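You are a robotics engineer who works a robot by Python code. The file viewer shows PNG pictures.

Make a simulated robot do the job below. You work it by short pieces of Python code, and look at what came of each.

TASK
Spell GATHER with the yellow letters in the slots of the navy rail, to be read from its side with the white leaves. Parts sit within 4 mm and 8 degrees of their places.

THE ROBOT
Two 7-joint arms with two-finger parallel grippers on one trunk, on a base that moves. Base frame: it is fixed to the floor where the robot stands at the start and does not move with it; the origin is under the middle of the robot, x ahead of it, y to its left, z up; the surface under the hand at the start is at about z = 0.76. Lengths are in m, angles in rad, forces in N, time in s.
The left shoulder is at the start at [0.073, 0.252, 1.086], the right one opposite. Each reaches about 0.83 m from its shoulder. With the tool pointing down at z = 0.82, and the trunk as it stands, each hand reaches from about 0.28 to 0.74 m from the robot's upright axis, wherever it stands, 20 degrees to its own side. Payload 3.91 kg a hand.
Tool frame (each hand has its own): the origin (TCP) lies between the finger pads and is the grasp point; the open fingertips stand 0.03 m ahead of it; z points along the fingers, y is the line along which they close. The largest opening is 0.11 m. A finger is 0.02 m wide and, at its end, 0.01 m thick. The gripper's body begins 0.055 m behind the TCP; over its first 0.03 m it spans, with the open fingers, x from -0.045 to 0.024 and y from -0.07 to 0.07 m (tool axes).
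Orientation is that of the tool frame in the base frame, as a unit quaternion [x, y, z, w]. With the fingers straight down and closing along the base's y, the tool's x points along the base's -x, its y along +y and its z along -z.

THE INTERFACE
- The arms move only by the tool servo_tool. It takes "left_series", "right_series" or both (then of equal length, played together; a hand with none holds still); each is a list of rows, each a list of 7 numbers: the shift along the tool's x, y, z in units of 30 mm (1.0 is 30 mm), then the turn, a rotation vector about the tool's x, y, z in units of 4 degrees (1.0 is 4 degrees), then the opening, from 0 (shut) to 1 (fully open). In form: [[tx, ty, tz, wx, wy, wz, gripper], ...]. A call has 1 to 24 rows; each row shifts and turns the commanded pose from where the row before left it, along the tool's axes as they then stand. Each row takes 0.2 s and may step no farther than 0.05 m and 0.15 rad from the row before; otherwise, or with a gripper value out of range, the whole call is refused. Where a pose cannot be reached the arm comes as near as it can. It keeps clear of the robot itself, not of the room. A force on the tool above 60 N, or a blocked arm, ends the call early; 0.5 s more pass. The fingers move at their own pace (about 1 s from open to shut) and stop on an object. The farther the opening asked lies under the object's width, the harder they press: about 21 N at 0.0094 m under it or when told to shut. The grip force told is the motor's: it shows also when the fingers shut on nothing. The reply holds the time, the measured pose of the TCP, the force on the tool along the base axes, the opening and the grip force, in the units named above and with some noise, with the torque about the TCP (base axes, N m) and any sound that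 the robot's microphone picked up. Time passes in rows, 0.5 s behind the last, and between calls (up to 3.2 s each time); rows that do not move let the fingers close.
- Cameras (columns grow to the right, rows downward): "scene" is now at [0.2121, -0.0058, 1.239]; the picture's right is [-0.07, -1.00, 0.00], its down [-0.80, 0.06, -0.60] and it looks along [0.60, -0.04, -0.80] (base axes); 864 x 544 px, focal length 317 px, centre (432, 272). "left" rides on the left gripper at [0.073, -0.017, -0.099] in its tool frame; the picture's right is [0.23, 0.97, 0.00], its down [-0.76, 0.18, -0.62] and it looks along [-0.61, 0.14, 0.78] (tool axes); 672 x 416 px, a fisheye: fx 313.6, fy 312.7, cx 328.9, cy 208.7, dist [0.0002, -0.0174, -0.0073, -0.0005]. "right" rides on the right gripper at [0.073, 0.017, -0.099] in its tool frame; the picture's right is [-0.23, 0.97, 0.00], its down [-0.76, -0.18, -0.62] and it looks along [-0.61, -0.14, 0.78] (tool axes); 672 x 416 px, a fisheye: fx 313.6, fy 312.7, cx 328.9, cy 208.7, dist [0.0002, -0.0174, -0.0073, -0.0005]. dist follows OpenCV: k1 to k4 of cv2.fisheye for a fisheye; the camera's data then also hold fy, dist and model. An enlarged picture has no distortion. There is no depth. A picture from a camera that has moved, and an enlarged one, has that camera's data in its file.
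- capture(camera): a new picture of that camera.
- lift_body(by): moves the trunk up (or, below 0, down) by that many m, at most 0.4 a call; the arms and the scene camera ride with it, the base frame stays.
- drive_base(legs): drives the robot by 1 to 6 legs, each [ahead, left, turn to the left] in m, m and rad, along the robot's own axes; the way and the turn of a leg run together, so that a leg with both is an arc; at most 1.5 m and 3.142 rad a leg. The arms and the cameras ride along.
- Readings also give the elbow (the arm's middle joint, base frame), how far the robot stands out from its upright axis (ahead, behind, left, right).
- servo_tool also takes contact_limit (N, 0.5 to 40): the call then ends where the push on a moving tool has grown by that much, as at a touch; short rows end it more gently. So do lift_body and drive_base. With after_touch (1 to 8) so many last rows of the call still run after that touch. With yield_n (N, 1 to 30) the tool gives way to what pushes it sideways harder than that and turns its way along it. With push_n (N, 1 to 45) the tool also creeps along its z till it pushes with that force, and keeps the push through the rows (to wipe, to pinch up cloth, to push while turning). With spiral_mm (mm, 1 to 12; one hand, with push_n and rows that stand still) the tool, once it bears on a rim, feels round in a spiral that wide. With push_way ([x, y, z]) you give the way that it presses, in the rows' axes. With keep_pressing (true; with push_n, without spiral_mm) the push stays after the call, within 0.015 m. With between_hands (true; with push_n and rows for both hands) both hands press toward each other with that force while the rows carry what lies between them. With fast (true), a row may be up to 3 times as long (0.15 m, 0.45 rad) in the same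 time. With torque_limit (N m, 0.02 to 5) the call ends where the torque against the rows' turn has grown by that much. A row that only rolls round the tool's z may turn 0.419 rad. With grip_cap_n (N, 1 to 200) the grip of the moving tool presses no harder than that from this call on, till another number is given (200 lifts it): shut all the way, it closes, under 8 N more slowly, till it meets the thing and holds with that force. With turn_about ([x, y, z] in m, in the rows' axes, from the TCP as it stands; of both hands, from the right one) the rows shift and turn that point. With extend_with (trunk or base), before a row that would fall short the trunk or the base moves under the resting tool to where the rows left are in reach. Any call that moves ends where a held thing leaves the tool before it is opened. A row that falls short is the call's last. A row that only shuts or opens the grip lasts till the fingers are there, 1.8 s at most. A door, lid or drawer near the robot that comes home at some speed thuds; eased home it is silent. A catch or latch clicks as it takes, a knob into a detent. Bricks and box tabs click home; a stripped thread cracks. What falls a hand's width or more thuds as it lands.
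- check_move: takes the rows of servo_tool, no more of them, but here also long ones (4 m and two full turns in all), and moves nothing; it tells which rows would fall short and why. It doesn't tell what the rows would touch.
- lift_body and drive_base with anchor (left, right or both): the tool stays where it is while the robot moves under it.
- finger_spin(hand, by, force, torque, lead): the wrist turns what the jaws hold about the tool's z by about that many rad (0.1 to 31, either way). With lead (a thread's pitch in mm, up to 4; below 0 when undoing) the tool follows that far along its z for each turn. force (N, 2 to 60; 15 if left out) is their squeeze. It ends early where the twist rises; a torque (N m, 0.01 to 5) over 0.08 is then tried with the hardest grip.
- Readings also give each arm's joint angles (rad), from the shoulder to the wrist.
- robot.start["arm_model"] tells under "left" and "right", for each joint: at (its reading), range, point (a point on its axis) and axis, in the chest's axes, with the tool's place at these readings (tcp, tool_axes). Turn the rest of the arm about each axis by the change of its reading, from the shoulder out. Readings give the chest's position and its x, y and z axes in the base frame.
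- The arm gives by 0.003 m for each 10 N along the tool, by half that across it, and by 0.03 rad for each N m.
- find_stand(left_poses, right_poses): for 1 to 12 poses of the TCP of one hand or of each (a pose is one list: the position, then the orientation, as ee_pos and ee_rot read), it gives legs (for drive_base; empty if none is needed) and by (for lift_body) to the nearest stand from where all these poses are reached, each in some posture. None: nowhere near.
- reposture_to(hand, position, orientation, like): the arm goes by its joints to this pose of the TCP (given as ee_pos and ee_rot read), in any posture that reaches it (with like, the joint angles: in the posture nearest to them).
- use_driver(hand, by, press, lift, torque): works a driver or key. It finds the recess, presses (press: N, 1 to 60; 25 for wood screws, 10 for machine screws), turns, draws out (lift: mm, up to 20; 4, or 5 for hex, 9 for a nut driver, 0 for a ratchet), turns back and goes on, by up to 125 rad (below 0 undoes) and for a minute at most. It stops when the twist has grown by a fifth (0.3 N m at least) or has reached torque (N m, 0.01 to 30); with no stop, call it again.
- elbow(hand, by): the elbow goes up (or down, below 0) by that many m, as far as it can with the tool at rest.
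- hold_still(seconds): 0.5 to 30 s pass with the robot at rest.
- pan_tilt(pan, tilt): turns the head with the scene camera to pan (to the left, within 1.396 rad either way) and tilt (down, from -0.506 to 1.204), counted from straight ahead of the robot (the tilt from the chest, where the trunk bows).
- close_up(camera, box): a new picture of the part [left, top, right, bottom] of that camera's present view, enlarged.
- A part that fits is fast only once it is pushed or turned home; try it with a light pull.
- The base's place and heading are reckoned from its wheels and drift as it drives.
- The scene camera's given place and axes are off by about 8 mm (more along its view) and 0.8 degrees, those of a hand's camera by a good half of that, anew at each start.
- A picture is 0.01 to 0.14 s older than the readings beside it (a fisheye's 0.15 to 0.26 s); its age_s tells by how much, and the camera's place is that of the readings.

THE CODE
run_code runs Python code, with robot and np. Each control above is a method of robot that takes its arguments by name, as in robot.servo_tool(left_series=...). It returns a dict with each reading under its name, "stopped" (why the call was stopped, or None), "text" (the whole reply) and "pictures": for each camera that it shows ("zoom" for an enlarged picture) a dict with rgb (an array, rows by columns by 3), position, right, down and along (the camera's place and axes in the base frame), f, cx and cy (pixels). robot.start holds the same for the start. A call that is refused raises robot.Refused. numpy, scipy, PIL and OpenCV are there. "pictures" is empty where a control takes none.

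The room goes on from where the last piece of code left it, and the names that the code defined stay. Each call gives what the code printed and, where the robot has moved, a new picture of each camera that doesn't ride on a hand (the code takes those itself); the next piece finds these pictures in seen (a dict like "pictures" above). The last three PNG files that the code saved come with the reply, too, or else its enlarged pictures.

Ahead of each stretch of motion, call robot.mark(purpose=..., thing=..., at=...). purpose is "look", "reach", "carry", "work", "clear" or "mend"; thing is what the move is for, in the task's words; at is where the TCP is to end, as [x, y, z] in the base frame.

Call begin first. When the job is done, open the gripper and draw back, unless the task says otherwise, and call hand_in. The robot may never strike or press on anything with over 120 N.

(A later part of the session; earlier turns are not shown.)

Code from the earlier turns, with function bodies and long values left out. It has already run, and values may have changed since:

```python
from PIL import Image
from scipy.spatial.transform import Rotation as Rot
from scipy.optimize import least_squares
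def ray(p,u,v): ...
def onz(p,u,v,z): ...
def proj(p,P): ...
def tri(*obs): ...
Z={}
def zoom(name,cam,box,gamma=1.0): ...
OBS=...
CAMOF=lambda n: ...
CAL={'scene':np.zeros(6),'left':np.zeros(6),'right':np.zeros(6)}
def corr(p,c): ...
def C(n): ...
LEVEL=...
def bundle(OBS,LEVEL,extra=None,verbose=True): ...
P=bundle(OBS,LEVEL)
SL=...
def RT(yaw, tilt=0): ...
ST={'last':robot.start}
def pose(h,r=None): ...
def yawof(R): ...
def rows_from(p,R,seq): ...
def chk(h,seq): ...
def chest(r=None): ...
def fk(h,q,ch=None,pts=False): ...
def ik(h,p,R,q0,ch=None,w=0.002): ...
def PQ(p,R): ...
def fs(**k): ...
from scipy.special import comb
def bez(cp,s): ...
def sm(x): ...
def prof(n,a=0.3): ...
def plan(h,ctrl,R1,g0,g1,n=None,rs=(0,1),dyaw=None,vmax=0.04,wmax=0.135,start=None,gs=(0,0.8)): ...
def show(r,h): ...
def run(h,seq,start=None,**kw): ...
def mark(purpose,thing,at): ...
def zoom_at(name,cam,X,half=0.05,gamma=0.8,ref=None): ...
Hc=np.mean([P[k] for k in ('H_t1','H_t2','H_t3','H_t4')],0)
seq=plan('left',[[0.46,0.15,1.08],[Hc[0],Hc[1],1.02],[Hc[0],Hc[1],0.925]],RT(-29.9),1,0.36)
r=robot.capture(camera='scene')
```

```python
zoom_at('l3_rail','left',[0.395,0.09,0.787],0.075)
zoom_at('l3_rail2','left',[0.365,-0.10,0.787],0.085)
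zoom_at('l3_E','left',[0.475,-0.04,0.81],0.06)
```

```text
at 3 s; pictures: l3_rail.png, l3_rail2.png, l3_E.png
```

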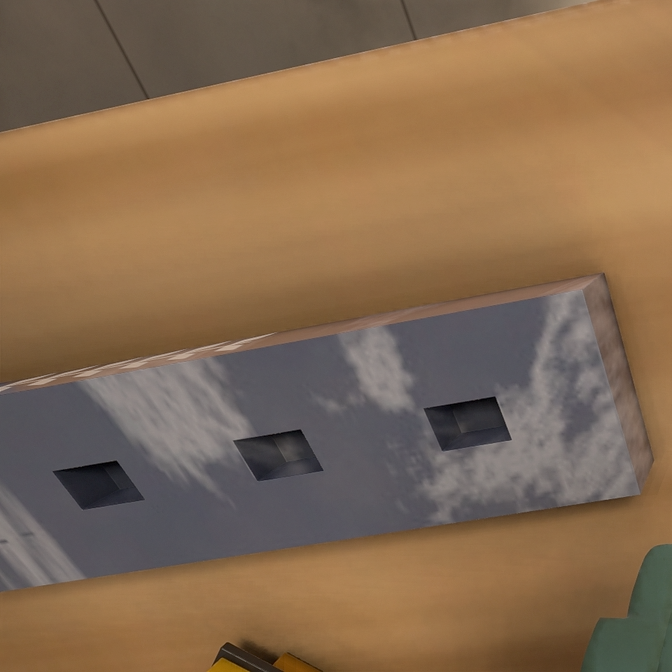

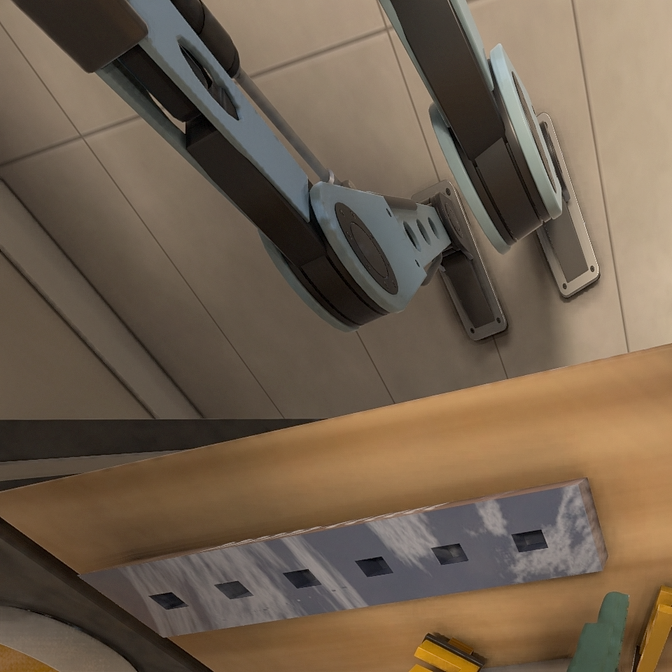

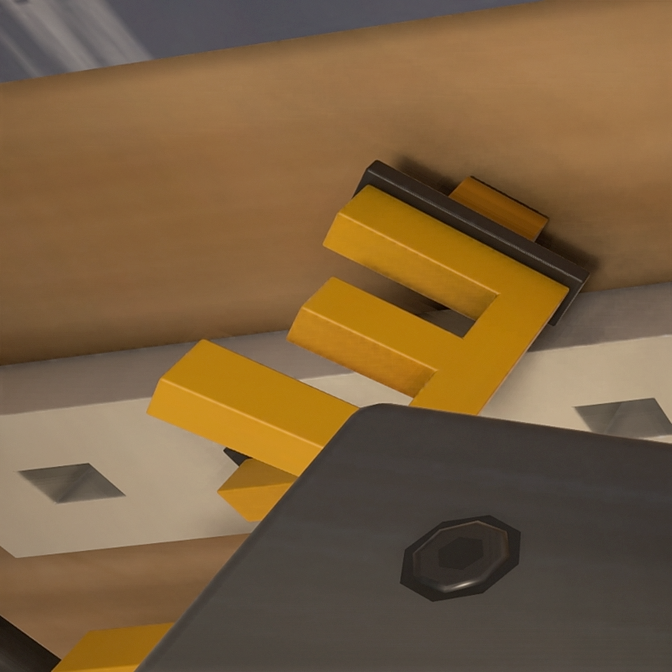

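```python
for i,(n,pts) in SL.items():
    for c_,uv in zip(('BL','BR','FR','FL'),pts): OBS[f's{i}{c_}']=[(n,*uv)]
def add(n,d):
    for k,uv in d.items(): OBS.setdefault(k,[]); OBS[k]=[o for o in OBS[k] if o[0]!=n]+[(n,*uv)]
add('l3_rail',{'s0FL':(496,397),'s0BL':(511,440),'s0BR':(442,451),'s0FR':(424,408),'s1FL':(302,429),'s1BL':(323,471),'s1BR':(256,481),'s1FR':(233,440),
 's2FL':(118,460),'s2BL':(144,500),'s2BR':(81,509),'s2FR':(52,471),'railFL':(584,289),'railBL':(640,494),'railFLb':(604,273)})
add('s_r1',{'railFLb':(66,372)})
add('l_low',{'s3FR':(341,7),'s3FL':(388,35),'s3BL':(385,67),'s3BR':(339,42),'s2FR':(467,75),'s2FL':(510,98),'s2BL':(505,128),'s2BR':(463,106),'s1FR':(582,136),'s1FL':(620,157),'s1BL':(613,185),'s1BR':(576,165)})
add('r_body2',{'s5FR':(373,225),'s5FL':(417,219),'s5BL':(414,250),'s5BR':(370,256),'s4FR':(495,212),'s4FL':(541,206),'s4BL':(536,238),'s4BR':(490,243),'s3FR':(619,199),'s3FL':(666,194),'s3BL':(658,226),'s3BR':(612,231),'railFR':(312,169),'railBR':(303,315),'lowFR':(323,487),'lowBR':(318,577)})
OBS['lowFR']=[o for o in OBS['lowFR'] if o[0]!='r_low']
add('l1_H',{'H_t1':(394,326),'H_t2':(313,309),'H_t3':(257,579),'H_t4':(326,592)})
add('l3_E',{'E_t4':(161,380),'E_t3':(147,412)})
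add('s3_H',{'h_u1':(229,340),'h_u2':(268,362),'h_l1':(284,407),'h_l2':(323,429),'h_b2':(334,450),'h_p1':(424,109),'h_p2':(484,143)})
add('l3_H',{'h_u1':(452,297),'h_u2':(383,279),'h_l1':(451,211),'h_l2':(388,193),'h_b2':(393,170),'h_p1':(357,599),'h_p2':(262,576)})
LEVEL[3]=['railBL','railFL','railBR','railFR']+[f's{i}{c_}' for i in range(6) for c_ in ('BL','BR','FR','FL')]
LEVEL[1]=['tallFLb','tallFRb','railFLb']
P=bundle(OBS,LEVEL)
```

```text
{'scene': array([-0.0032, -0.0044,  0.0148, -0.0051,  0.0002, -0.008 ]), 'left': array([-0.0028, -0.0072, -0.0033, -0.0029, -0.0032,  0.0061]), 'right': array([-0.0067, -0.0009, -0.0039,  0.0044,  0.0006, -0.0139])} 34.28008590842002
tallFL [0.6444 0.0885 0.8414] [[0.3, 0.2], [0.4, 0.3], [-0.3, -0.4]]
tallBL [0.7033 0.0801 0.8414] [[0.9, -0.3], [1.0, -0.1]]
tallFLb [0.6452 0.0888 0.7556] [[0.2, 0.0], [0.0, -0.2], [0.3, 0.6]]
tallFR [ 0.5911 -0.2789  0.8414] [[-0.4, -0.6], [-0.3, -0.7]]
tallFRb [ 0.5921 -0.2803  0.7556] [[-0.5, 1.0], [-0.6, 0.7]]
lowBL [0.5839 0.0981 0.7813] [[-0.5, 0.1], [-0.4, 0.4], [-0.4, -0.4]]
lowFL [0.5243 0.1055 0.7813] [[-0.0, 0.0], [-0.3, -0.1], [0.5, 0.4]]
lowBR [ 0.5312 -0.2712  0.7813] [[-0.6, 0.4], [-0.2, 0.3], [1.0, -0.1], [-1.4, -0.0]]
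lowFR [ 0.4717 -0.2619  0.7813] [[0.2, 0.8], [-0.3, -0.7], [1.7, 6.1]]
railBL [0.4281 0.1424 0.7874] [[1.4, -0.5], [1.0, -0.0], [0.2, -0.4]]
railFL [0.3687 0.1511 0.7873] [[-0.7, -0.4], [0.1, 0.1], [0.9, -0.4], [-1.4, 0.5]]
railBR [ 0.3686 -0.2705  0.7874] [[-0.1, 0.1], [1.1, 0.2], [-0.8, 0.0]]
railFR [ 0.3093 -0.2616  0.7874] [[-0.0, -0.0], [3.3, -0.3], [-1.3, 0.1]]
F_tFL [0.6636 0.0642 0.9192] [[0.5, -0.9], [0.2, 0.0], [0.4, -1.4]]
F_tBL [0.6769 0.0627 0.9193] [[-0.2, -0.5], [0.4, -0.2], [-1.5, -1.4]]
F_tFR [0.6565 0.0134 0.9191] [[-1.1, -0.6], [-1.2, -0.8], [0.7, 0.8]]
F_tBR [0.6696 0.0114 0.9193] [[0.1, -0.2], [0.8, -0.2], [-1.6, -0.6]]
F_pFR [0.6532 0.0116 0.845 ] [[-0.2, 1.5], [-1.3, 0.6], [5.2, 2.2]]
F_pBR [0.6749 0.0086 0.845 ] [[-0.2, 0.7], [-0.2, 0.1], [0.0, 1.2]]
G_tFR [ 0.6169 -0.2581  0.9192] [[0.2, 0.2], [0.2, 0.2]]
G_tBR [ 0.6311 -0.2611  0.9192] [[0.6, -1.1], [1.2, -1.5]]
T_tFR [ 0.6299 -0.1696  0.9192] [[-0.2, 0.1], [-0.4, 0.2]]
T_tBR [ 0.6435 -0.1719  0.9192] [[0.2, -0.1], [0.3, -0.2]]
T_pFL [ 0.6351 -0.1159  0.8451] [[0.1, 0.8], [-0.1, 1.1]]
T_pFR [ 0.6282 -0.1719  0.845 ] [[0.1, 0.4], [0.1, 0.5]]
E_t1 [ 0.4894 -0.0245  0.8485] [[0.9, -0.7], [1.1, -0.4]]
E_t2 [ 0.4961 -0.0359  0.8486] [[0.5, 0.4], [0.4, 0.4]]
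E_t3 [ 0.452  -0.0626  0.8485] [[0.2, -0.3], [0.4, 0.2], [-0.3, -0.4]]
E_t4 [ 0.445  -0.0511  0.8486] [[-0.4, 0.0], [-0.8, 1.2], [-0.4, -2.2]]
H_t1 [0.4082 0.2111 0.8486] [[-0.5, 0.9], [-1.6, -0.4], [0.6, 0.5]]
H_t2 [0.4016 0.1994 0.8486] [[0.1, -0.3], [-1.6, -1.1], [1.4, -0.2]]
H_t3 [0.4464 0.1739 0.8485] [[-0.5, -0.2], [0.0, -0.0], [-0.5, 0.1]]
H_t4 [0.4533 0.1855 0.8484] [[-0.8, -0.2], [0.8, -0.6], [-1.0, 1.6]]
s0BL [0.3997 0.1107 0.7875] [[0.6, -0.5], [0.6, -1.0]]
s0BR [0.3967 0.0875 0.7875] [[0.2, 0.3], [0.3, 0.1]]
s0FR [0.3834 0.0895 0.7874] [[-0.3, -0.4], [-0.5, -0.2]]
s0FL [0.3868 0.1127 0.7874] [[-0.0, -0.9], [-0.2, -0.9]]
s1BL [0.3906 0.0472 0.7875] [[0.6, -0.3], [0.8, -1.3], [-0.4, 0.3]]
s1BR [0.3873 0.0237 0.7875] [[0.0, 0.5], [0.9, -0.4], [-2.1, 0.4]]
s1FR [0.3743 0.0256 0.7874] [[-0.7, -0.4], [-0.5, 0.3], [-0.4, -0.6]]
s1FL [0.3777 0.049  0.7874] [[-0.2, -0.9], [-0.6, -0.0], [0.9, -0.6]]
s2BL [ 0.3813 -0.0166  0.7875] [[0.4, -0.0], [0.4, -1.7], [-0.6, 1.1]]
s2BR [ 0.378  -0.0399  0.7875] [[0.2, 0.8], [0.4, -0.4], [-0.7, 1.4]]
s2FR [ 0.3652 -0.0381  0.7874] [[0.0, -0.3], [-0.1, -0.1], [0.2, -0.2]]
s2FL [ 0.3685 -0.0147  0.7874] [[-0.4, -1.2], [-1.0, -0.2], [0.4, -0.4]]
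s3BL [ 0.372  -0.0804  0.7875] [[-0.6, 0.7], [0.3, 0.2], [-1.9, 0.4]]
s3BR [ 0.3687 -0.1038  0.7875] [[-0.5, 1.3], [-0.4, 1.4], [-1.1, 0.1]]
s3FR [ 0.3559 -0.102   0.7874] [[0.6, -0.4], [-0.5, 0.6], [1.6, -0.8]]
s3FL [ 0.3594 -0.0787  0.7874] [[0.2, -1.9], [0.2, -1.9], [0.7, -0.4]]
s4BL [ 0.3628 -0.1442  0.7875] [[-0.9, 0.8], [-2.3, 0.7]]
s4BR [ 0.3596 -0.1675  0.7875] [[-0.2, 0.4], [-0.4, 0.4]]
s4FR [ 0.3466 -0.1659  0.7874] [[0.4, -0.9], [0.6, -1.3]]
s4FL [ 0.3499 -0.1426  0.7874] [[-0.0, -0.1], [-0.1, -0.1]]
s5BL [ 0.3536 -0.2082  0.7875] [[-0.3, 0.5], [-0.6, 0.6]]
s5BR [ 0.3507 -0.2317  0.7874] [[-0.0, 0.0], [-0.1, 0.0]]
s5FR [ 0.3377 -0.2299  0.7874] [[0.2, -0.7], [0.3, -1.1]]
s5FL [ 0.3408 -0.2067  0.7874] [[0.2, -0.2], [0.4, -0.2]]
railFLb [0.3686 0.1511 0.7556] [[0.1, -0.9], [0.3, -0.7]]
h_u1 [0.4713 0.1895 0.8096] [[0.0, 0.2], [0.0, 0.2]]
h_u2 [0.4636 0.1783 0.8103] [[-0.0, 1.5], [0.2, 1.0]]
h_l1 [0.474  0.1897 0.7685] [[-0.0, 0.0], [0.0, 0.0]]
h_l2 [0.4661 0.1781 0.7689] [[-0.1, 1.5], [0.1, 1.1]]
h_b2 [0.4665 0.179  0.7567] [[0.0, -0.0], [-0.0, -0.0]]
h_p1 [0.5366 0.1494 0.8135] [[0.2, 1.0], [0.3, 0.8]]
h_p2 [0.5238 0.1318 0.814 ] [[0.2, 1.8], [0.4, 1.2]]
at 3 s; pictures: none, as the robot has not moved
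```

```python
r=robot.capture(camera='left'); print({k:v for k,v in r.items() if k!='pictures'})
def camtool(p,h,r=None):
    pt,Rt=pose(h,r); Rc=np.stack([p['right'],p['down'],p['along']],1); return Rt.T@(p['position']-pt),Rt.T@Rc
print(*camtool(Z['l0'],'left',robot.start),sep='\n'); print(*camtool(Z['r0'],'right',robot.start),sep='\n')
print(*camtool(r['pictures']['left'],'left'),sep='\n')
r2=robot.capture(camera='right'); print(r2['pictures']['right']['position'],Z['r0']['position'])
print(fk('left',ST['last']['left_joint angles'])); print(ST['last']['left_ee_rot'],ST['last']['left_ee_pos'])
zoom('l3_fing','left',[255,120,425,240],0.7)
zoom('l3_bar','left',[110,230,560,360],0.7)
```

```text
{'stopped': None, 'text': 'taken', 'taken': ''}
[ 0.0722 -0.0167 -0.1002]
[[ 0.2264 -0.7631 -0.6053]
 [ 0.974   0.1773  0.1408]
 [-0.0002 -0.6215  0.7834]]
[ 0.0726  0.0175 -0.1015]
[[-0.2276 -0.7616 -0.6067]
 [ 0.9737 -0.1781 -0.1417]
 [-0.0001 -0.6231  0.7822]]
[ 0.0721 -0.0187 -0.0969]
[[ 0.2305 -0.7605 -0.6071]
 [ 0.9731  0.1795  0.1446]
 [-0.0009 -0.624   0.7814]]
[ 0.3548 -0.3348  1.2051] [ 0.3548 -0.3348  1.2051]
(array([0.4312, 0.1955, 0.9282]), array([[-0.8661,  0.4999, -0.0033],
       [ 0.4999,  0.866 , -0.0017],
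       [ 0.002 , -0.0031, -1.    ]]))
[0.258, 0.966, -0.002, -0.002] [0.4311, 0.1967, 0.928]
at 3 s; pictures: l3_fing.png, l3_bar.png
```

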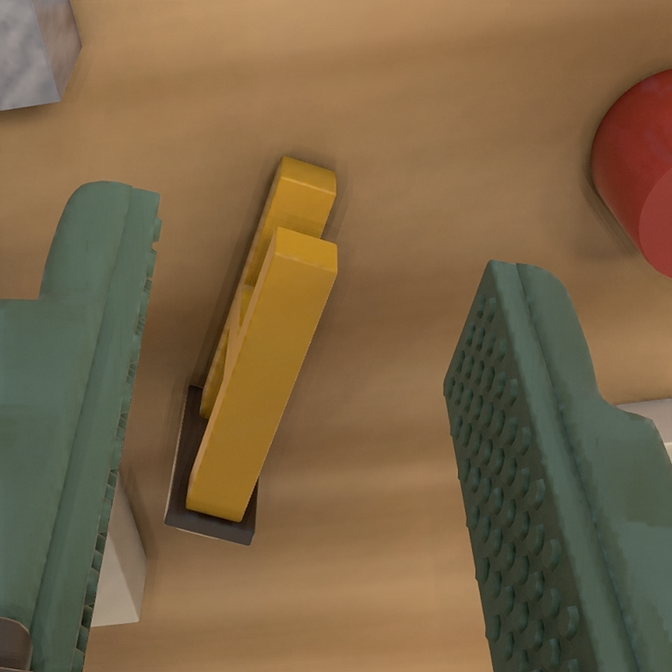

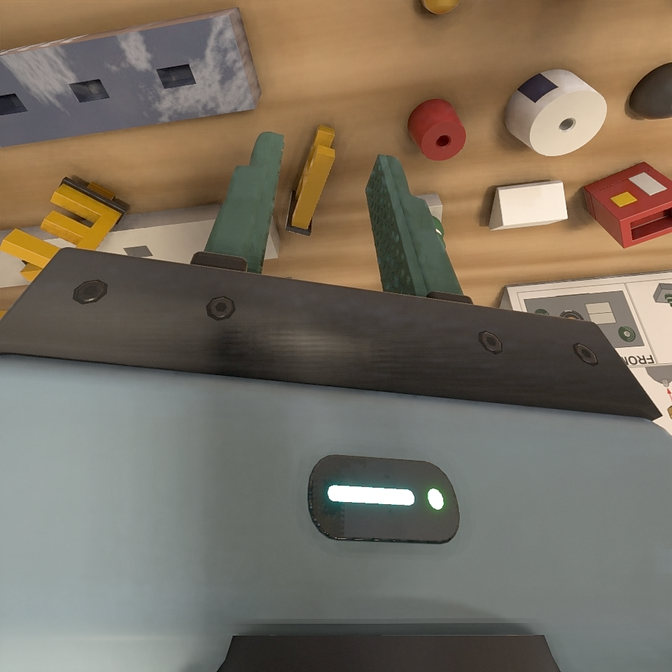

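```python
r=robot.hold_still(seconds=0.5); ST['last']=r; show(r,'left'); print(r['left_ee_rot'],r['right_ee_pos'])
p=robot.capture(camera='left')['pictures']['left']
print(p['position']); print(*camtool(p,'left'),sep='\n')
```

```text
t 3.8 stopped None | pos [0.4313 0.1966 0.9279] yaw -29.91 z-axis [-0.0049 -0.0028 -1.    ] | F [0.2, 0.2, 0.1] T [0.0, 0.02, 0.02] w 0.0395 grip 0.0 | q [2.168, 0.85, -1.541, 2.126, 1.648, -1.613, 0.759] elbow [0.3157, 0.4786, 1.1015] chest [0.0564, -0.001, 1.0972]
    left_mean force: [0.36, -0.01, -0.28]
    right_mean force: [0.02, -0.36, 0.17]
[0.258, 0.966, -0.002, -0.002] [0.4276, -0.3523, 1.1037]
[0.3597 0.2167 1.0252]
[ 0.0724 -0.0188 -0.097 ]
[[ 0.2304 -0.7605 -0.6072]
 [ 0.9731  0.1794  0.1446]
 [-0.0009 -0.6241  0.7814]]
at 4 s; pictures: scene
```

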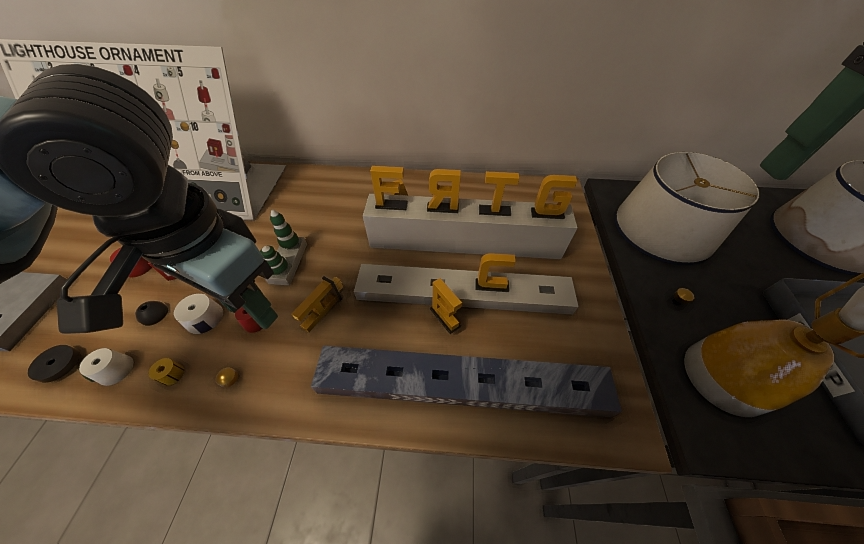

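```python
def nomcam(h):
    s=1 if h=='left' else -1
    al=np.array([-0.6067,0.1419*s,0.7822]);al/=np.linalg.norm(al); rt=np.array([0.2278*s,0.9737,0]);rt-=al*(rt@al);rt/=np.linalg.norm(rt)
    return np.array([0.0726,-0.017*s,-0.099]),np.stack([rt,np.cross(al,rt),al],1)
def intool(n,h=None):
    h=h or CAMOF(n); t,R=nomcam(h); q=dict(Z[n]); q['position']=t; q['right'],q['down'],q['along']=R.T; return q
def toolof(n):
    p=Z[n]; t,R=nomcam(CAMOF(n)); Rc=np.stack([p['right'],p['down'],p['along']],1);U,_,Vt=np.linalg.svd(Rc);Rc=U@Vt
    Rt=Rc@R.T; return p['position']-Rt@t,Rt
# finger observations: picture, side, near(+1)/far(-1), opening, pixel
FING=[('l3_fing',-1,1,0.0395,(158,193)),('l3_fing',1,1,0.0395,(489,262)),('l3_fing',1,-1,0.0395,(443,385)),
      ('l_low',-1,1,0.1099,(404,528)),('l0',1,1,0.1099,(445,174)),('l0',1,-1,0.1099,(432,201.5)),
      ('r_body2',1,1,0.1098,(395,592)),('r0',1,-1,0.1098,(444,156)),('r0',-1,1,0.1098,(222.5,168)),('r0',-1,-1,0.1098,(235,198))]
SCREW=[('l3_bar',-1,0,(90,292)),('l3_bar',-1,1,(220,307)),('l3_bar',1,1,(490,342)),('l3_bar',1,0,(585,353)),
       ('r0',-1,0,(144.5,301.5)),('r0',-1,1,(207,299)),('r0',1,1,(430,271.5)),('r0',1,0,(521,251.5))]
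POSEOF=lambda n:(CAMOF(n),tuple(np.round(Z[n]['position']/0.004+0.13).astype(int)))
def posekeys(names):
    ks=[];m={}
    for n in names:
        for i,(c,p) in enumerate(ks):
            if c==CAMOF(n) and np.linalg.norm(p-Z[n]['position'])<0.0004: m[n]=i;break
        else: ks.append((CAMOF(n),Z[n]['position']));m[n]=len(ks)-1
    return ks,m
PC={}
def C(n): 
    return corr(Z[n],CAL[CAMOF(n)]+PC.get(n,0))
GEO=np.array([0.01,0.0007,0.03,0.022,0.045,0.026,-0.066])
def bundle(OBS,LEVEL,verbose=True,skip=()):
    global GEO
    names=[k for k in OBS if k not in skip]; cams=['scene','left','right']
    pics=sorted({o[0] for k in names for o in OBS[k]}); ks,m=posekeys(pics); K=len(ks)
    X0=np.array([tri(*[(C(n),u,v) for n,u,v in OBS[k]])[0] for k in names])
    idx={n:[(i,u,v) for i,k in enumerate(names) for nn,u,v in OBS[k] if nn==n] for n in pics}
    idx={n:(np.array([a[0] for a in v]),np.array([a[1:] for a in v],float)) for n,v in idx.items()}
    sig={'scene':np.array([.005,.005,.008,.009,.009,.009]),'left':np.array([.003,.003,.004,.005,.005,.005]),'right':np.array([.003,.003,.004,.005,.005,.005])}
    ps={'scene':np.array([.0003]*3+[.0005]*3),'left':np.array([.001]*3+[.002]*3),'right':np.array([.001]*3+[.002]*3)}
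    LV=[[names.index(k) for k in g if k in names] for g in LEVEL]
    TI={n:intool(n) for n in {f[0] for f in FING}|{f[0] for f in SCREW}}
    def res(x,dbg=False):
        cal={c:x[6*i:6*i+6] for i,c in enumerate(cams)}; g=x[18:25]; pc=x[25:25+6*K].reshape(K,6); X=x[25+6*K:].reshape(-1,3); r=[]
        for n in pics:
            r.append(((proj(corr(Z[n],cal[CAMOF(n)]+pc[m[n]]),X[idx[n][0]])-idx[n][1])/1.5).ravel())
        tc={n:corr(q,cal[CAMOF(n)]) for n,q in TI.items()}
        for n,s,nf,w,uv in FING:
            e=proj(tc[n],[nf*g[0],s*(w/2+g[1]),g[2]])[0]-uv; r.append(e/(0.8 if n[1:]=='0' else 2.5))
            if dbg: print('fing',n,s,nf,e)
        for n,s,j,uv in SCREW:
            e=proj(tc[n],[g[3],s*g[4+j],g[6]])[0]-uv; r.append(e/1.2)
            if dbg: print('screw',n,s,j,e)
        r.append((g[:3]-[0.01,0.0007,0.03])/[.001,.0007,.0007])
        for c in cams: r.append(cal[c]/sig[c])
        for i,(c,_) in enumerate(ks): r.append(pc[i]/ps[c])
        for L in LV: r.append((X[L,2]-X[L,2].mean())/0.0003)
        return np.concatenate(r)
    x0=np.concatenate([CAL[c] for c in cams]+[GEO,np.zeros(6*K),X0.ravel()])
    s=least_squares(res,x0,loss='soft_l1',x_scale=0.001,max_nfev=25)
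    for i,c in enumerate(cams): CAL[c]=s.x[6*i:6*i+6]
    GEO=s.x[18:25]; pc=s.x[25:25+6*K].reshape(K,6)
    for n in pics: PC[n]=pc[m[n]]
    Pn=dict(zip(names,s.x[25+6*K:].reshape(-1,3)))
    print(CAL,GEO,s.cost); 
    for k_,c_ in zip(ks,pc): print(k_,c_)
    if verbose: res(s.x,True)
    return Pn
P=bundle(OBS,LEVEL)
for k in P:
    if k[0] in 'hEHr' or k in('tallFL','tallFLb'): print(k,P[k])
```

```text
{'scene': array([-0.0064, -0.0089,  0.0177, -0.0055,  0.0031, -0.0045]), 'left': array([-0.0018, -0.0025, -0.0006, -0.002 , -0.0054,  0.0097]), 'right': array([-0.0011,  0.002 , -0.0039,  0.0045, -0.0022, -0.0087])} [ 0.0093  0.0009  0.0301  0.023   0.0461  0.0253 -0.0636] 53.354507161822326
('left', array([0.3596, 0.2169, 1.025 ])) [ 0.001   0.0007 -0.0011  0.0001  0.0002  0.0012]
('left', array([0.4213, 0.054 , 1.2171])) [-0.0005 -0.0007 -0.     -0.0003 -0.0007 -0.0006]
('right', array([ 0.3548, -0.3348,  1.2051])) [-0.0003 -0.0004  0.0006  0.0006 -0.0006 -0.0025]
('scene', array([ 0.2119, -0.0058,  1.2395])) [ 0.      0.0001  0.     -0.0001  0.0001 -0.    ]
('scene', array([ 0.2121, -0.0058,  1.239 ])) [-0.     -0.0001 -0.      0.0001 -0.      0.    ]
fing l3_fing -1 1 [-0.5317  2.0789]
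fing l3_fing 1 1 [-0.6179 -0.6816]
fing l3_fing 1 -1 [ 0.4837 -2.9321]
fing l_low -1 1 [-0.011   0.5706]
fing l0 1 1 [ 0.8315 -0.2203]
fing l0 1 -1 [-0.3089  0.8559]
fing r_body2 1 1 [-0.8973 -0.0054]
fing r0 1 -1 [0.3903 1.7289]
fing r0 -1 1 [-0.3358 -0.1417]
fing r0 -1 -1 [ 0.583  -1.6304]
screw l3_bar -1 0 [-0.216  -0.9293]
screw l3_bar -1 1 [0.4935 0.5744]
screw l3_bar 1 1 [-0.0223 -0.3999]
screw l3_bar 1 0 [-0.3683  0.5514]
screw r0 -1 0 [0.067  0.3368]
screw r0 -1 1 [-0.6626  0.2071]
screw r0 1 1 [ 0.2458 -0.2976]
screw r0 1 0 [-0.1229  0.1442]
tallFL [0.6474 0.0888 0.8443]
tallFLb [0.6482 0.0891 0.759 ]
railBL [0.4327 0.1433 0.7908]
railFL [0.3738 0.1522 0.7906]
railBR [ 0.3719 -0.2667  0.7908]
railFR [ 0.313  -0.2575  0.7908]
E_t1 [ 0.493  -0.0227  0.8515]
E_t2 [ 0.4995 -0.0342  0.8515]
E_t3 [ 0.4556 -0.0605  0.8515]
E_t4 [ 0.4487 -0.049   0.8516]
H_t1 [0.4133 0.2115 0.8516]
H_t2 [0.4068 0.2    0.8516]
H_t3 [0.4511 0.1745 0.8515]
H_t4 [0.458  0.1859 0.8513]
railFLb [0.3737 0.1522 0.759 ]
h_u1 [0.476  0.1898 0.8125]
h_u2 [0.4683 0.1787 0.8133]
h_l1 [0.4787 0.1901 0.7715]
h_l2 [0.4708 0.1786 0.772 ]
h_b2 [0.4712 0.1794 0.7597]
h_p1 [0.5406 0.1496 0.8166]
h_p2 [0.5277 0.1323 0.8171]
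at 4 s; pictures: none, as the robot has not moved
```

```python
def Rof(p): return np.stack([p['right'],p['down'],p['along']],1)
def tool_map(n):
    c=C(n); t=corr(intool(n),CAL[CAMOF(n)]); Rt=Rof(c)@Rof(t).T; return c['position']-Rt@t['position'],Rt
def slotsof(P):
    S=np.array([np.mean([P[f's{i}{c_}'] for c_ in ('BL','BR','FR','FL')],0) for i in range(6)]); k=np.arange(6)
    A=np.polyfit(k,S,1); return np.outer(k,A[0])+A[1],np.degrees(np.arctan2(A[0][0],-A[0][1]))
slots,ryaw=slotsof(P); print(slots,ryaw,np.linalg.norm(slots[1]-slots[0]))
print(tool_map('l3_H'),pose('left')[0])
print('ball',tri((C('s2_H'),116,506),(C('l3_bar'),440,-3)),onz(C('s2_H'),116,506,0.772))
Hb=(P['h_p1']+P['h_p2'])/2; Uh=np.array([-np.cos(np.radians(35.2)),np.sin(np.radians(35.2)),0])
Hg=Hb+Uh*0.049; Hg[2]=0.799; print(Hg)
RH=RT(-35.2,-32)
s3=slots[3]
ways=[(Hg,RH,.36),(Hg+[0,0,0.1],RT(-25,-20),.36),([0.45,0.05,0.92],RT(30,20),.36),([0.40,-0.07,0.89],RT(81.7,60),.36),([s3[0],s3[1]+0.01,0.84],RT(81.7,60),.36)]
print(chk('left',ways))
q=np.array(ST['last']['left_joint angles'])
for p_,R_,_ in ways:
    q,e=ik('left',np.array(p_),R_,q); print(np.round(q,2),round(e,4),fk('left',q,pts=True)[2][3])
zoom('s_cam','scene',[30,220,290,384],0.6)
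```

```text
[[ 0.3963  0.1016  0.7908]
 [ 0.3869  0.0382  0.7908]
 [ 0.3775 -0.0252  0.7908]
 [ 0.3681 -0.0886  0.7908]
 [ 0.3587 -0.152   0.7908]
 [ 0.3493 -0.2153  0.7908]] -8.445447046630763 0.06407301629757108
(array([0.4309, 0.1962, 0.9273]), array([[-0.8678,  0.4969, -0.0032],
       [ 0.4969,  0.8678, -0.0014],
       [ 0.0021, -0.0029, -1.    ]])) [0.4313 0.1966 0.9279]
ball (array([0.4038, 0.2806, 0.7714]), [0.0022, 0.0022]) [0.4016 0.2812 0.772 ]
[0.4941 0.1692 0.799 ]
every row is in reach
[ 1.79  0.94 -1.62  2.13  0.87 -0.98  0.75] 0.0 [0.2829 0.5018 1.0169]
[ 2.03  0.85 -1.52  2.12  1.27 -1.36  0.86] 0.0 [0.3154 0.481  1.0712]
[ 2.07  0.44 -1.5   1.72  1.89 -1.56  1.8 ] 0.0 [0.387  0.3665 1.0791]
[ 1.63  0.52 -1.35  2.    1.59 -0.73  2.67] 0.0001 [0.3463 0.3899 0.953 ]
[ 1.53  0.51 -1.42  2.03  1.42 -0.66  2.71] 0.0 [0.3315 0.3867 0.9237]
at 4 s; pictures: scene, s_cam.png
```

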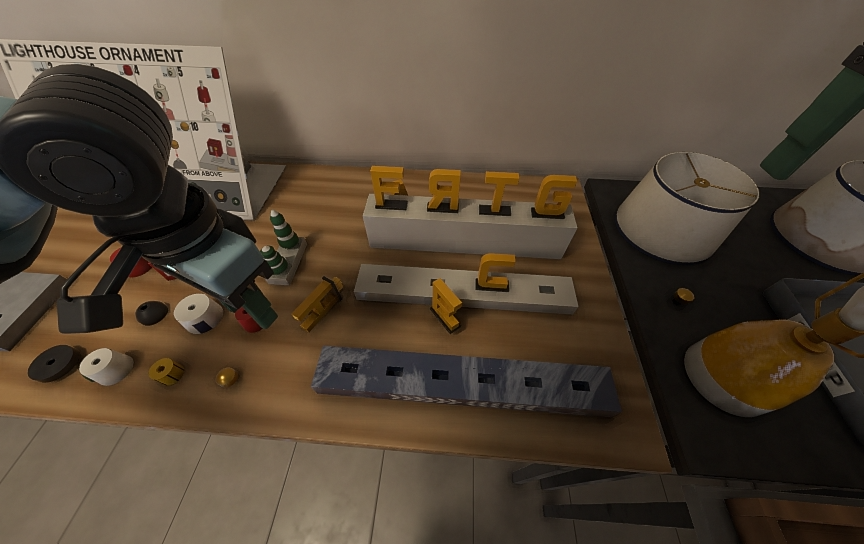

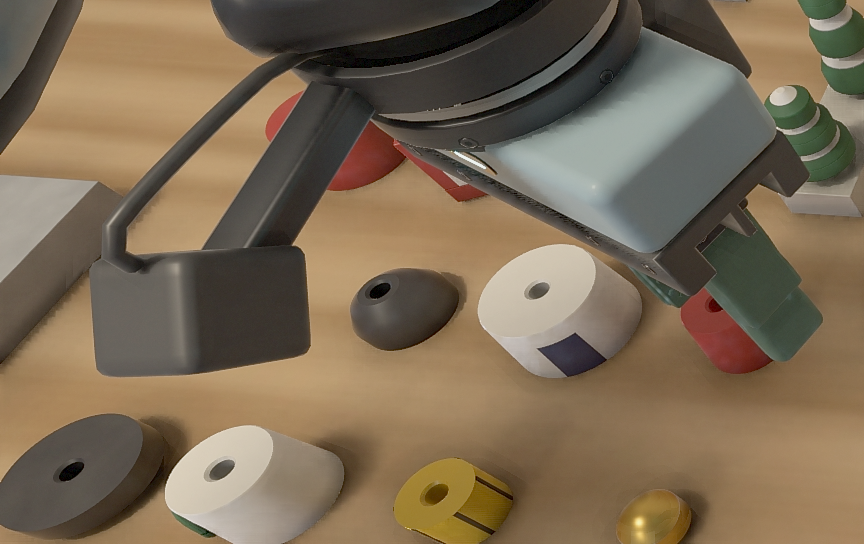

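```python
st=tool_map('l3_H')
seq=plan('left',[Hg-0.12*RH[:,2]+[0,0,0.005],Hg-0.07*RH[:,2],Hg],RH,0.36,0.30,n=9,rs=(0,0.8),start=st)
mark('mend','fallen letter H',Hg)
r=run('left',seq,start=st)
zoom('l4_H','left',[240,60,440,260],0.7)
zoom_at('s4_H','scene',Hg,0.06,0.7)
print(tool_map('l4_H'))
```

```text
t 5.9 stopped None | pos [0.4953 0.17   0.7961] yaw -35.53 z-axis [ 0.4314 -0.304  -0.8494] | F [-0.4, 1.1, -0.3] T [0.01, 0.0, 0.0] w 0.0335 grip 0.0 | q [1.803, 0.935, -1.635, 2.126, 0.876, -0.969, 0.747] elbow [0.2832, 0.5017, 1.0181] chest [0.0566, -0.001, 1.0964]
(array([0.4968, 0.1693, 0.7956]), array([[-0.6896,  0.5812,  0.432 ],
       [ 0.495 ,  0.8138, -0.3045],
       [-0.5286,  0.0039, -0.8489]]))
at 6 s; pictures: scene, l4_H.png, s4_H.png
```

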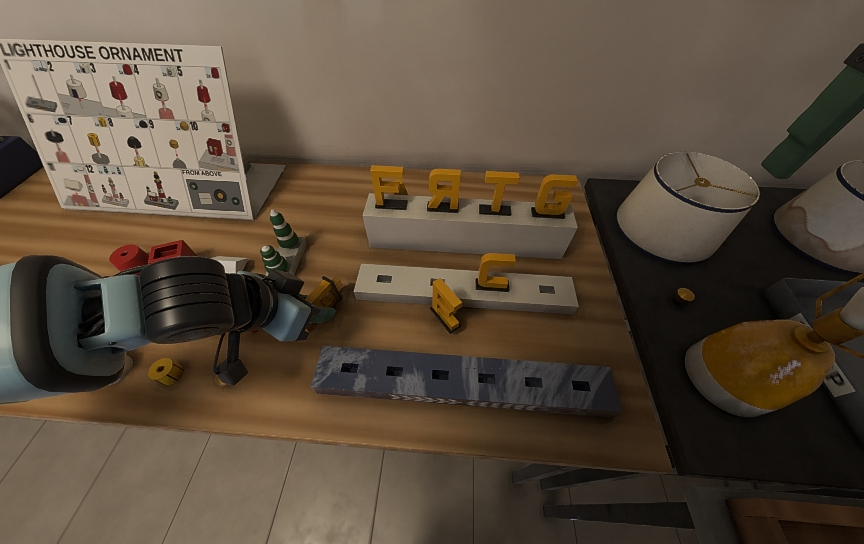

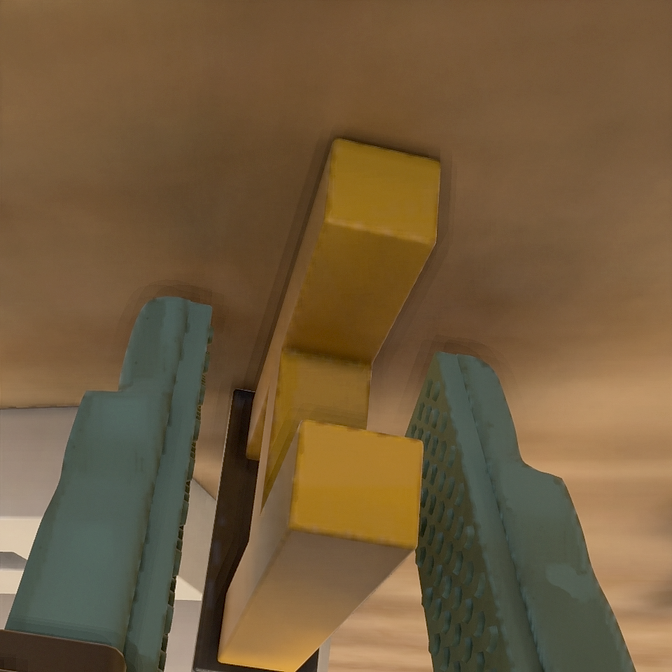

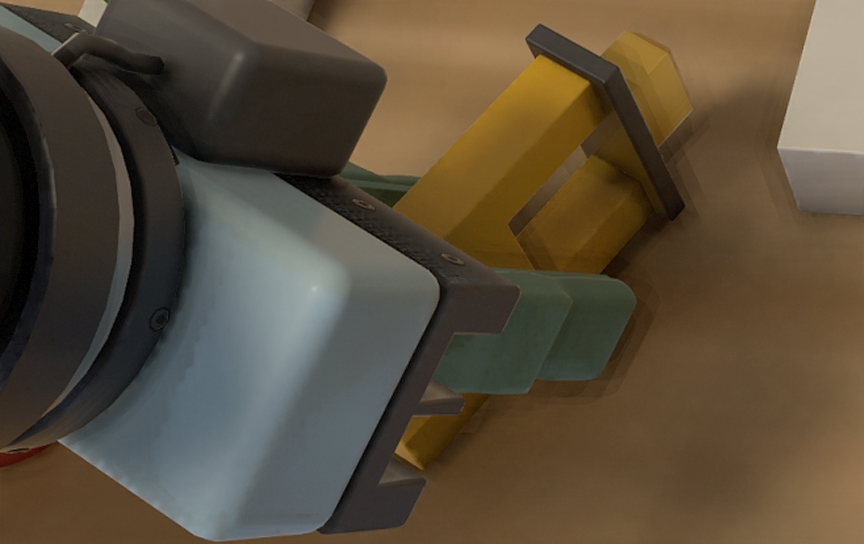

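```python
def Ct(n): return corr(intool(n),CAL[CAMOF(n)])
add('l4_H',{'h_u2':(291,529),'h_u1':(416,549),'h_l2':(326,222),'h_l1':(436,244),'h_b2':(334,139)})
add('s4_H',{'h_p1':(541,24),'h_p2':(617,66)})
FING+=[('l4_H',-1,1,0.0335,(211,305)),('l4_H',1,1,0.0335,(441,353))]
P=bundle(OBS,LEVEL,verbose=False)
pt,Rt=tool_map('l4_H'); print(pt)
for k in P:
    if k[0]=='h': print(k,P[k],'in tool',Rt.T@(P[k]-pt))
slots,ryaw=slotsof(P); print(slots,ryaw,np.linalg.norm(slots[1]-slots[0]),P['railFLb'])
```

```text
{'scene': array([-0.0063, -0.0086,  0.0177, -0.005 ,  0.0033, -0.0039]), 'left': array([-0.0018, -0.0025, -0.0008, -0.0028, -0.0056,  0.0102]), 'right': array([-0.001 ,  0.002 , -0.0042,  0.004 , -0.0028, -0.0085])} [ 0.0094  0.001   0.03    0.0229  0.0464  0.0254 -0.0636] 65.92440013274054
('left', array([0.3596, 0.2169, 1.025 ])) [ 0.0017  0.0006 -0.0005 -0.0001 -0.0001  0.0011]
('left', array([0.3941, 0.2216, 0.8412])) [-0.0003  0.0002 -0.0007  0.0001  0.0001  0.0006]
('left', array([0.4213, 0.054 , 1.2171])) [-0.0004 -0.0005  0.0003 -0.0005 -0.0007 -0.0006]
('right', array([ 0.3548, -0.3348,  1.2051])) [-0.0006 -0.0003  0.0007  0.0004 -0.0008 -0.0024]
('scene', array([ 0.2119, -0.0058,  1.2395])) [ 0.0001  0.      0.0001 -0.      0.0002  0.    ]
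('scene', array([ 0.2122, -0.0058,  1.2386])) [ 0.      0.0001 -0.     -0.0002 -0.     -0.    ]
('scene', array([ 0.2121, -0.0058,  1.239 ])) [-0.0001 -0.0002 -0.      0.0002 -0.0002  0.    ]
[0.4962 0.1694 0.7961]
h_u1 [0.4777 0.1905 0.81  ] in tool [ 0.0158  0.0065 -0.0262]
h_u2 [0.4706 0.1796 0.8099] in tool [ 0.0154 -0.0066 -0.0259]
h_l1 [0.4789 0.1901 0.7717] in tool [0.035  0.0067 0.0069]
h_l2 [0.4717 0.1789 0.7715] in tool [ 0.0346 -0.0067  0.0074]
h_b2 [0.4712 0.1791 0.76  ] in tool [ 0.0411 -0.0068  0.0169]
h_p1 [0.5419 0.1497 0.8153] in tool [-0.0514  0.0106  0.0094]
h_p2 [0.5289 0.1324 0.8164] in tool [-0.0516 -0.011   0.0081]
[[ 0.3968  0.1019  0.7901]
 [ 0.3874  0.0384  0.7901]
 [ 0.3779 -0.0251  0.7901]
 [ 0.3684 -0.0886  0.7901]
 [ 0.359  -0.152   0.7901]
 [ 0.3495 -0.2155  0.7901]] -8.485696622421395 0.06417765340148553 [0.3742 0.1526 0.7582]
at 6 s; pictures: none, as the robot has not moved
```

```python
st=tool_map('l4_H'); p0,Rg=st
mark('mend','fallen letter H',p0+[0,0,0.04])
seq=[(p0,Rg,0.0)]+[(p0+[0,0,dz],Rg,0.0) for dz in (0.005,0.02,0.04)]
r=run('left',seq,start=st)
zoom('l5_H','left',[240,60,440,260],0.7)
zoom_at('s5_H','scene',p0+[0.02,-0.01,0.04],0.06,0.7)
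```

```text
t 7.6 stopped None | pos [0.4953 0.1721 0.8394] yaw -35.53 z-axis [ 0.4314 -0.304  -0.8494] | F [0.2, 0.2, -1.5] T [0.01, 0.01, 0.02] w 0.0138 grip 20.6 | q [1.888, 0.96, -1.606, 2.173, 0.983, -1.026, 0.728] elbow [0.2827, 0.5066, 1.0403] chest [0.0564, -0.001, 1.0971]
at 8 s; pictures: scene, l5_H.png, s5_H.png
```

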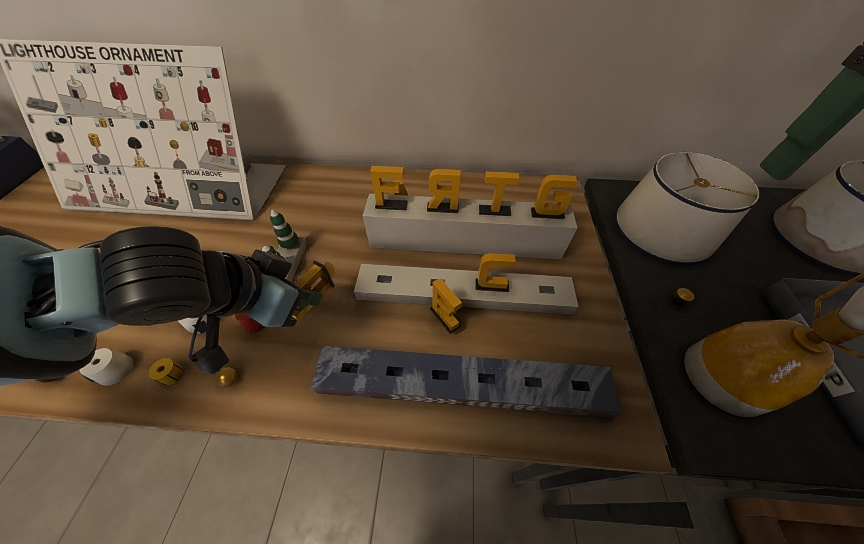

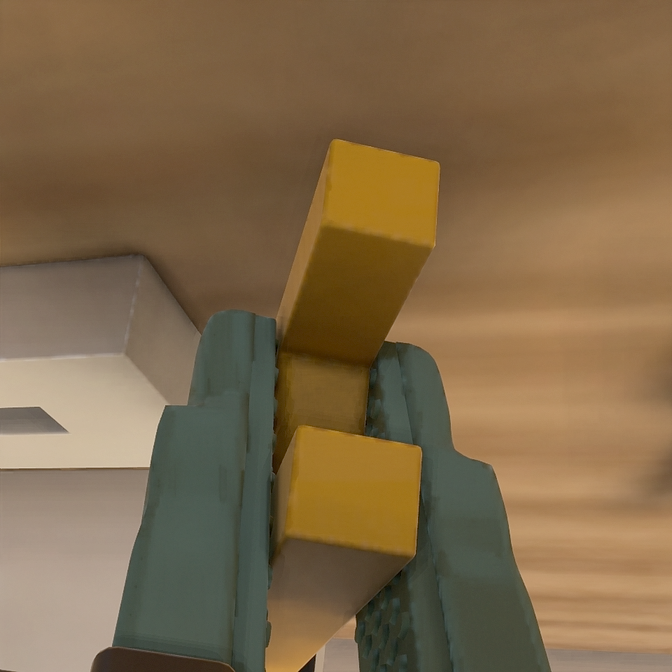

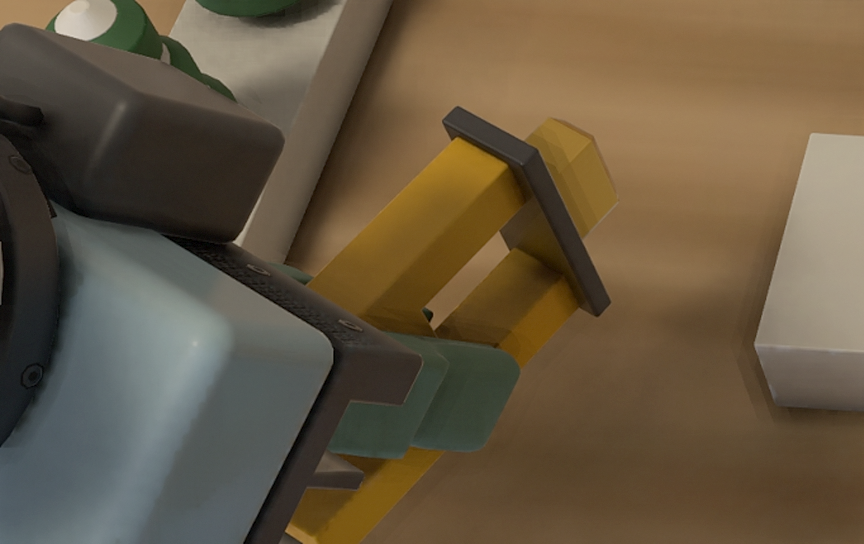

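```python
st=tool_map('l5_H'); print(st[0],st[0]-p0)
rdir=np.array([np.sin(np.radians(ryaw)),-np.cos(np.radians(ryaw)),0]); ndir=np.array([np.cos(np.radians(ryaw)),np.sin(np.radians(ryaw)),0]); UP=np.array([0,0,1.])
print(rdir,ndir)
RHp=RT(90+ryaw,59)
hov=slots[3]-0.0105*rdir+UP*(0.0145+0.05+0.018)
seq=plan('left',[[0.49,0.165,0.95],[0.40,0.06,0.97],[0.372,-0.075,0.95],hov],RHp,0,0,start=st,rs=(0.02,0.93),wmax=0.148)
print(len(seq),hov)
if len(seq)>24:
    seq=plan('left',[[0.49,0.165,0.95],[0.40,0.06,0.97],[0.372,-0.075,0.95],hov],RHp,0,0,start=st,rs=(0.0,1.0),n=24)
rw=np.array(rows_from(*st,seq)); print(np.linalg.norm(rw[:,3:6],axis=1).max()*np.radians(4))
print(robot.check_move(left_series=rw.tolist())['text'])
for s_ in seq[::3]: print(s_[0],round(yawof(s_[1]),1))
```

```text
[0.4963 0.1722 0.8387] [0.0001 0.0028 0.0426]
[-0.1476 -0.9891  0.    ] [ 0.9891 -0.1476  0.    ]
27 [ 0.37   -0.0782  0.8726]
0.1469767335881487
every row is in reach
[0.4962 0.1721 0.8411] -34.8
[0.4923 0.1675 0.8671] -26.3
[0.475  0.1446 0.9081] -10.3
[0.4451 0.098  0.9371] 9.6
[0.4159 0.0433 0.9459] 29.6
[ 0.3912 -0.0137  0.9378] 49.5
[ 0.375  -0.0609  0.9111] 67.7
[ 0.3703 -0.0772  0.8809] 78.8
at 8 s; pictures: scene
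```

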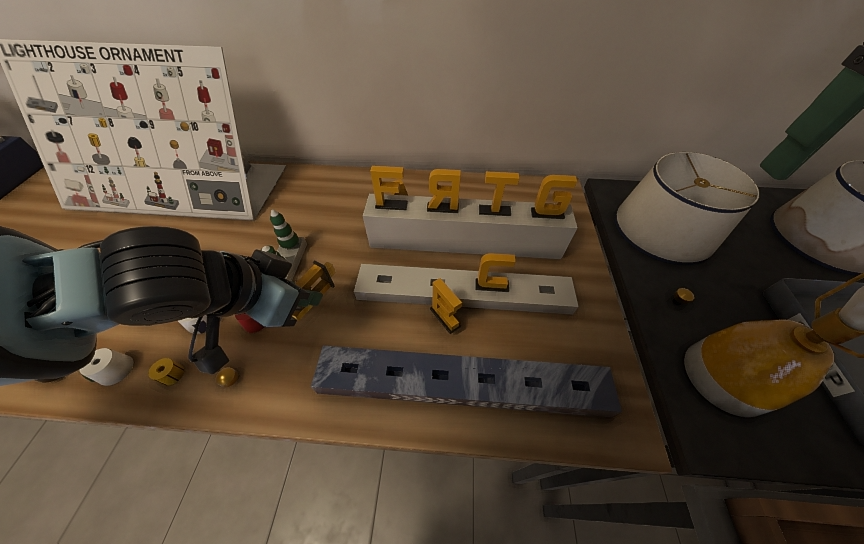

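```python
mark('carry','letter H',hov-UP*0.0325)
r=run('left',seq,start=st)
zoom('l6_H','left',[200,20,480,300],0.7)
zoom_at('s6_H','scene',slots[3]+[0,0,0.05],0.06,0.7)
print(tool_map('l6_H'))
zoom_at('r6_H','right',slots[3]+[0,0,0.05],0.06,0.7)
```

```text
t 12.9 stopped None | pos [ 0.3694 -0.0816  0.8727] yaw 81.70 z-axis [-0.121  -0.8489 -0.5145] | F [0.1, -0.4, -0.7] T [-0.02, 0.01, -0.01] w 0.0138 grip 21.0 | q [1.632, 0.497, -1.435, 2.065, 1.429, -0.674, 2.819] elbow [0.3472, 0.3865, 0.948] chest [0.0564, -0.001, 1.097]
(array([ 0.3698, -0.0812,  0.8722]), array([[-0.0787, -0.9896, -0.1207],
       [-0.5099,  0.144 , -0.8481],
       [ 0.8566, -0.0052, -0.5159]]))
at 13 s; pictures: scene, l6_H.png, s6_H.png, r6_H.png
```

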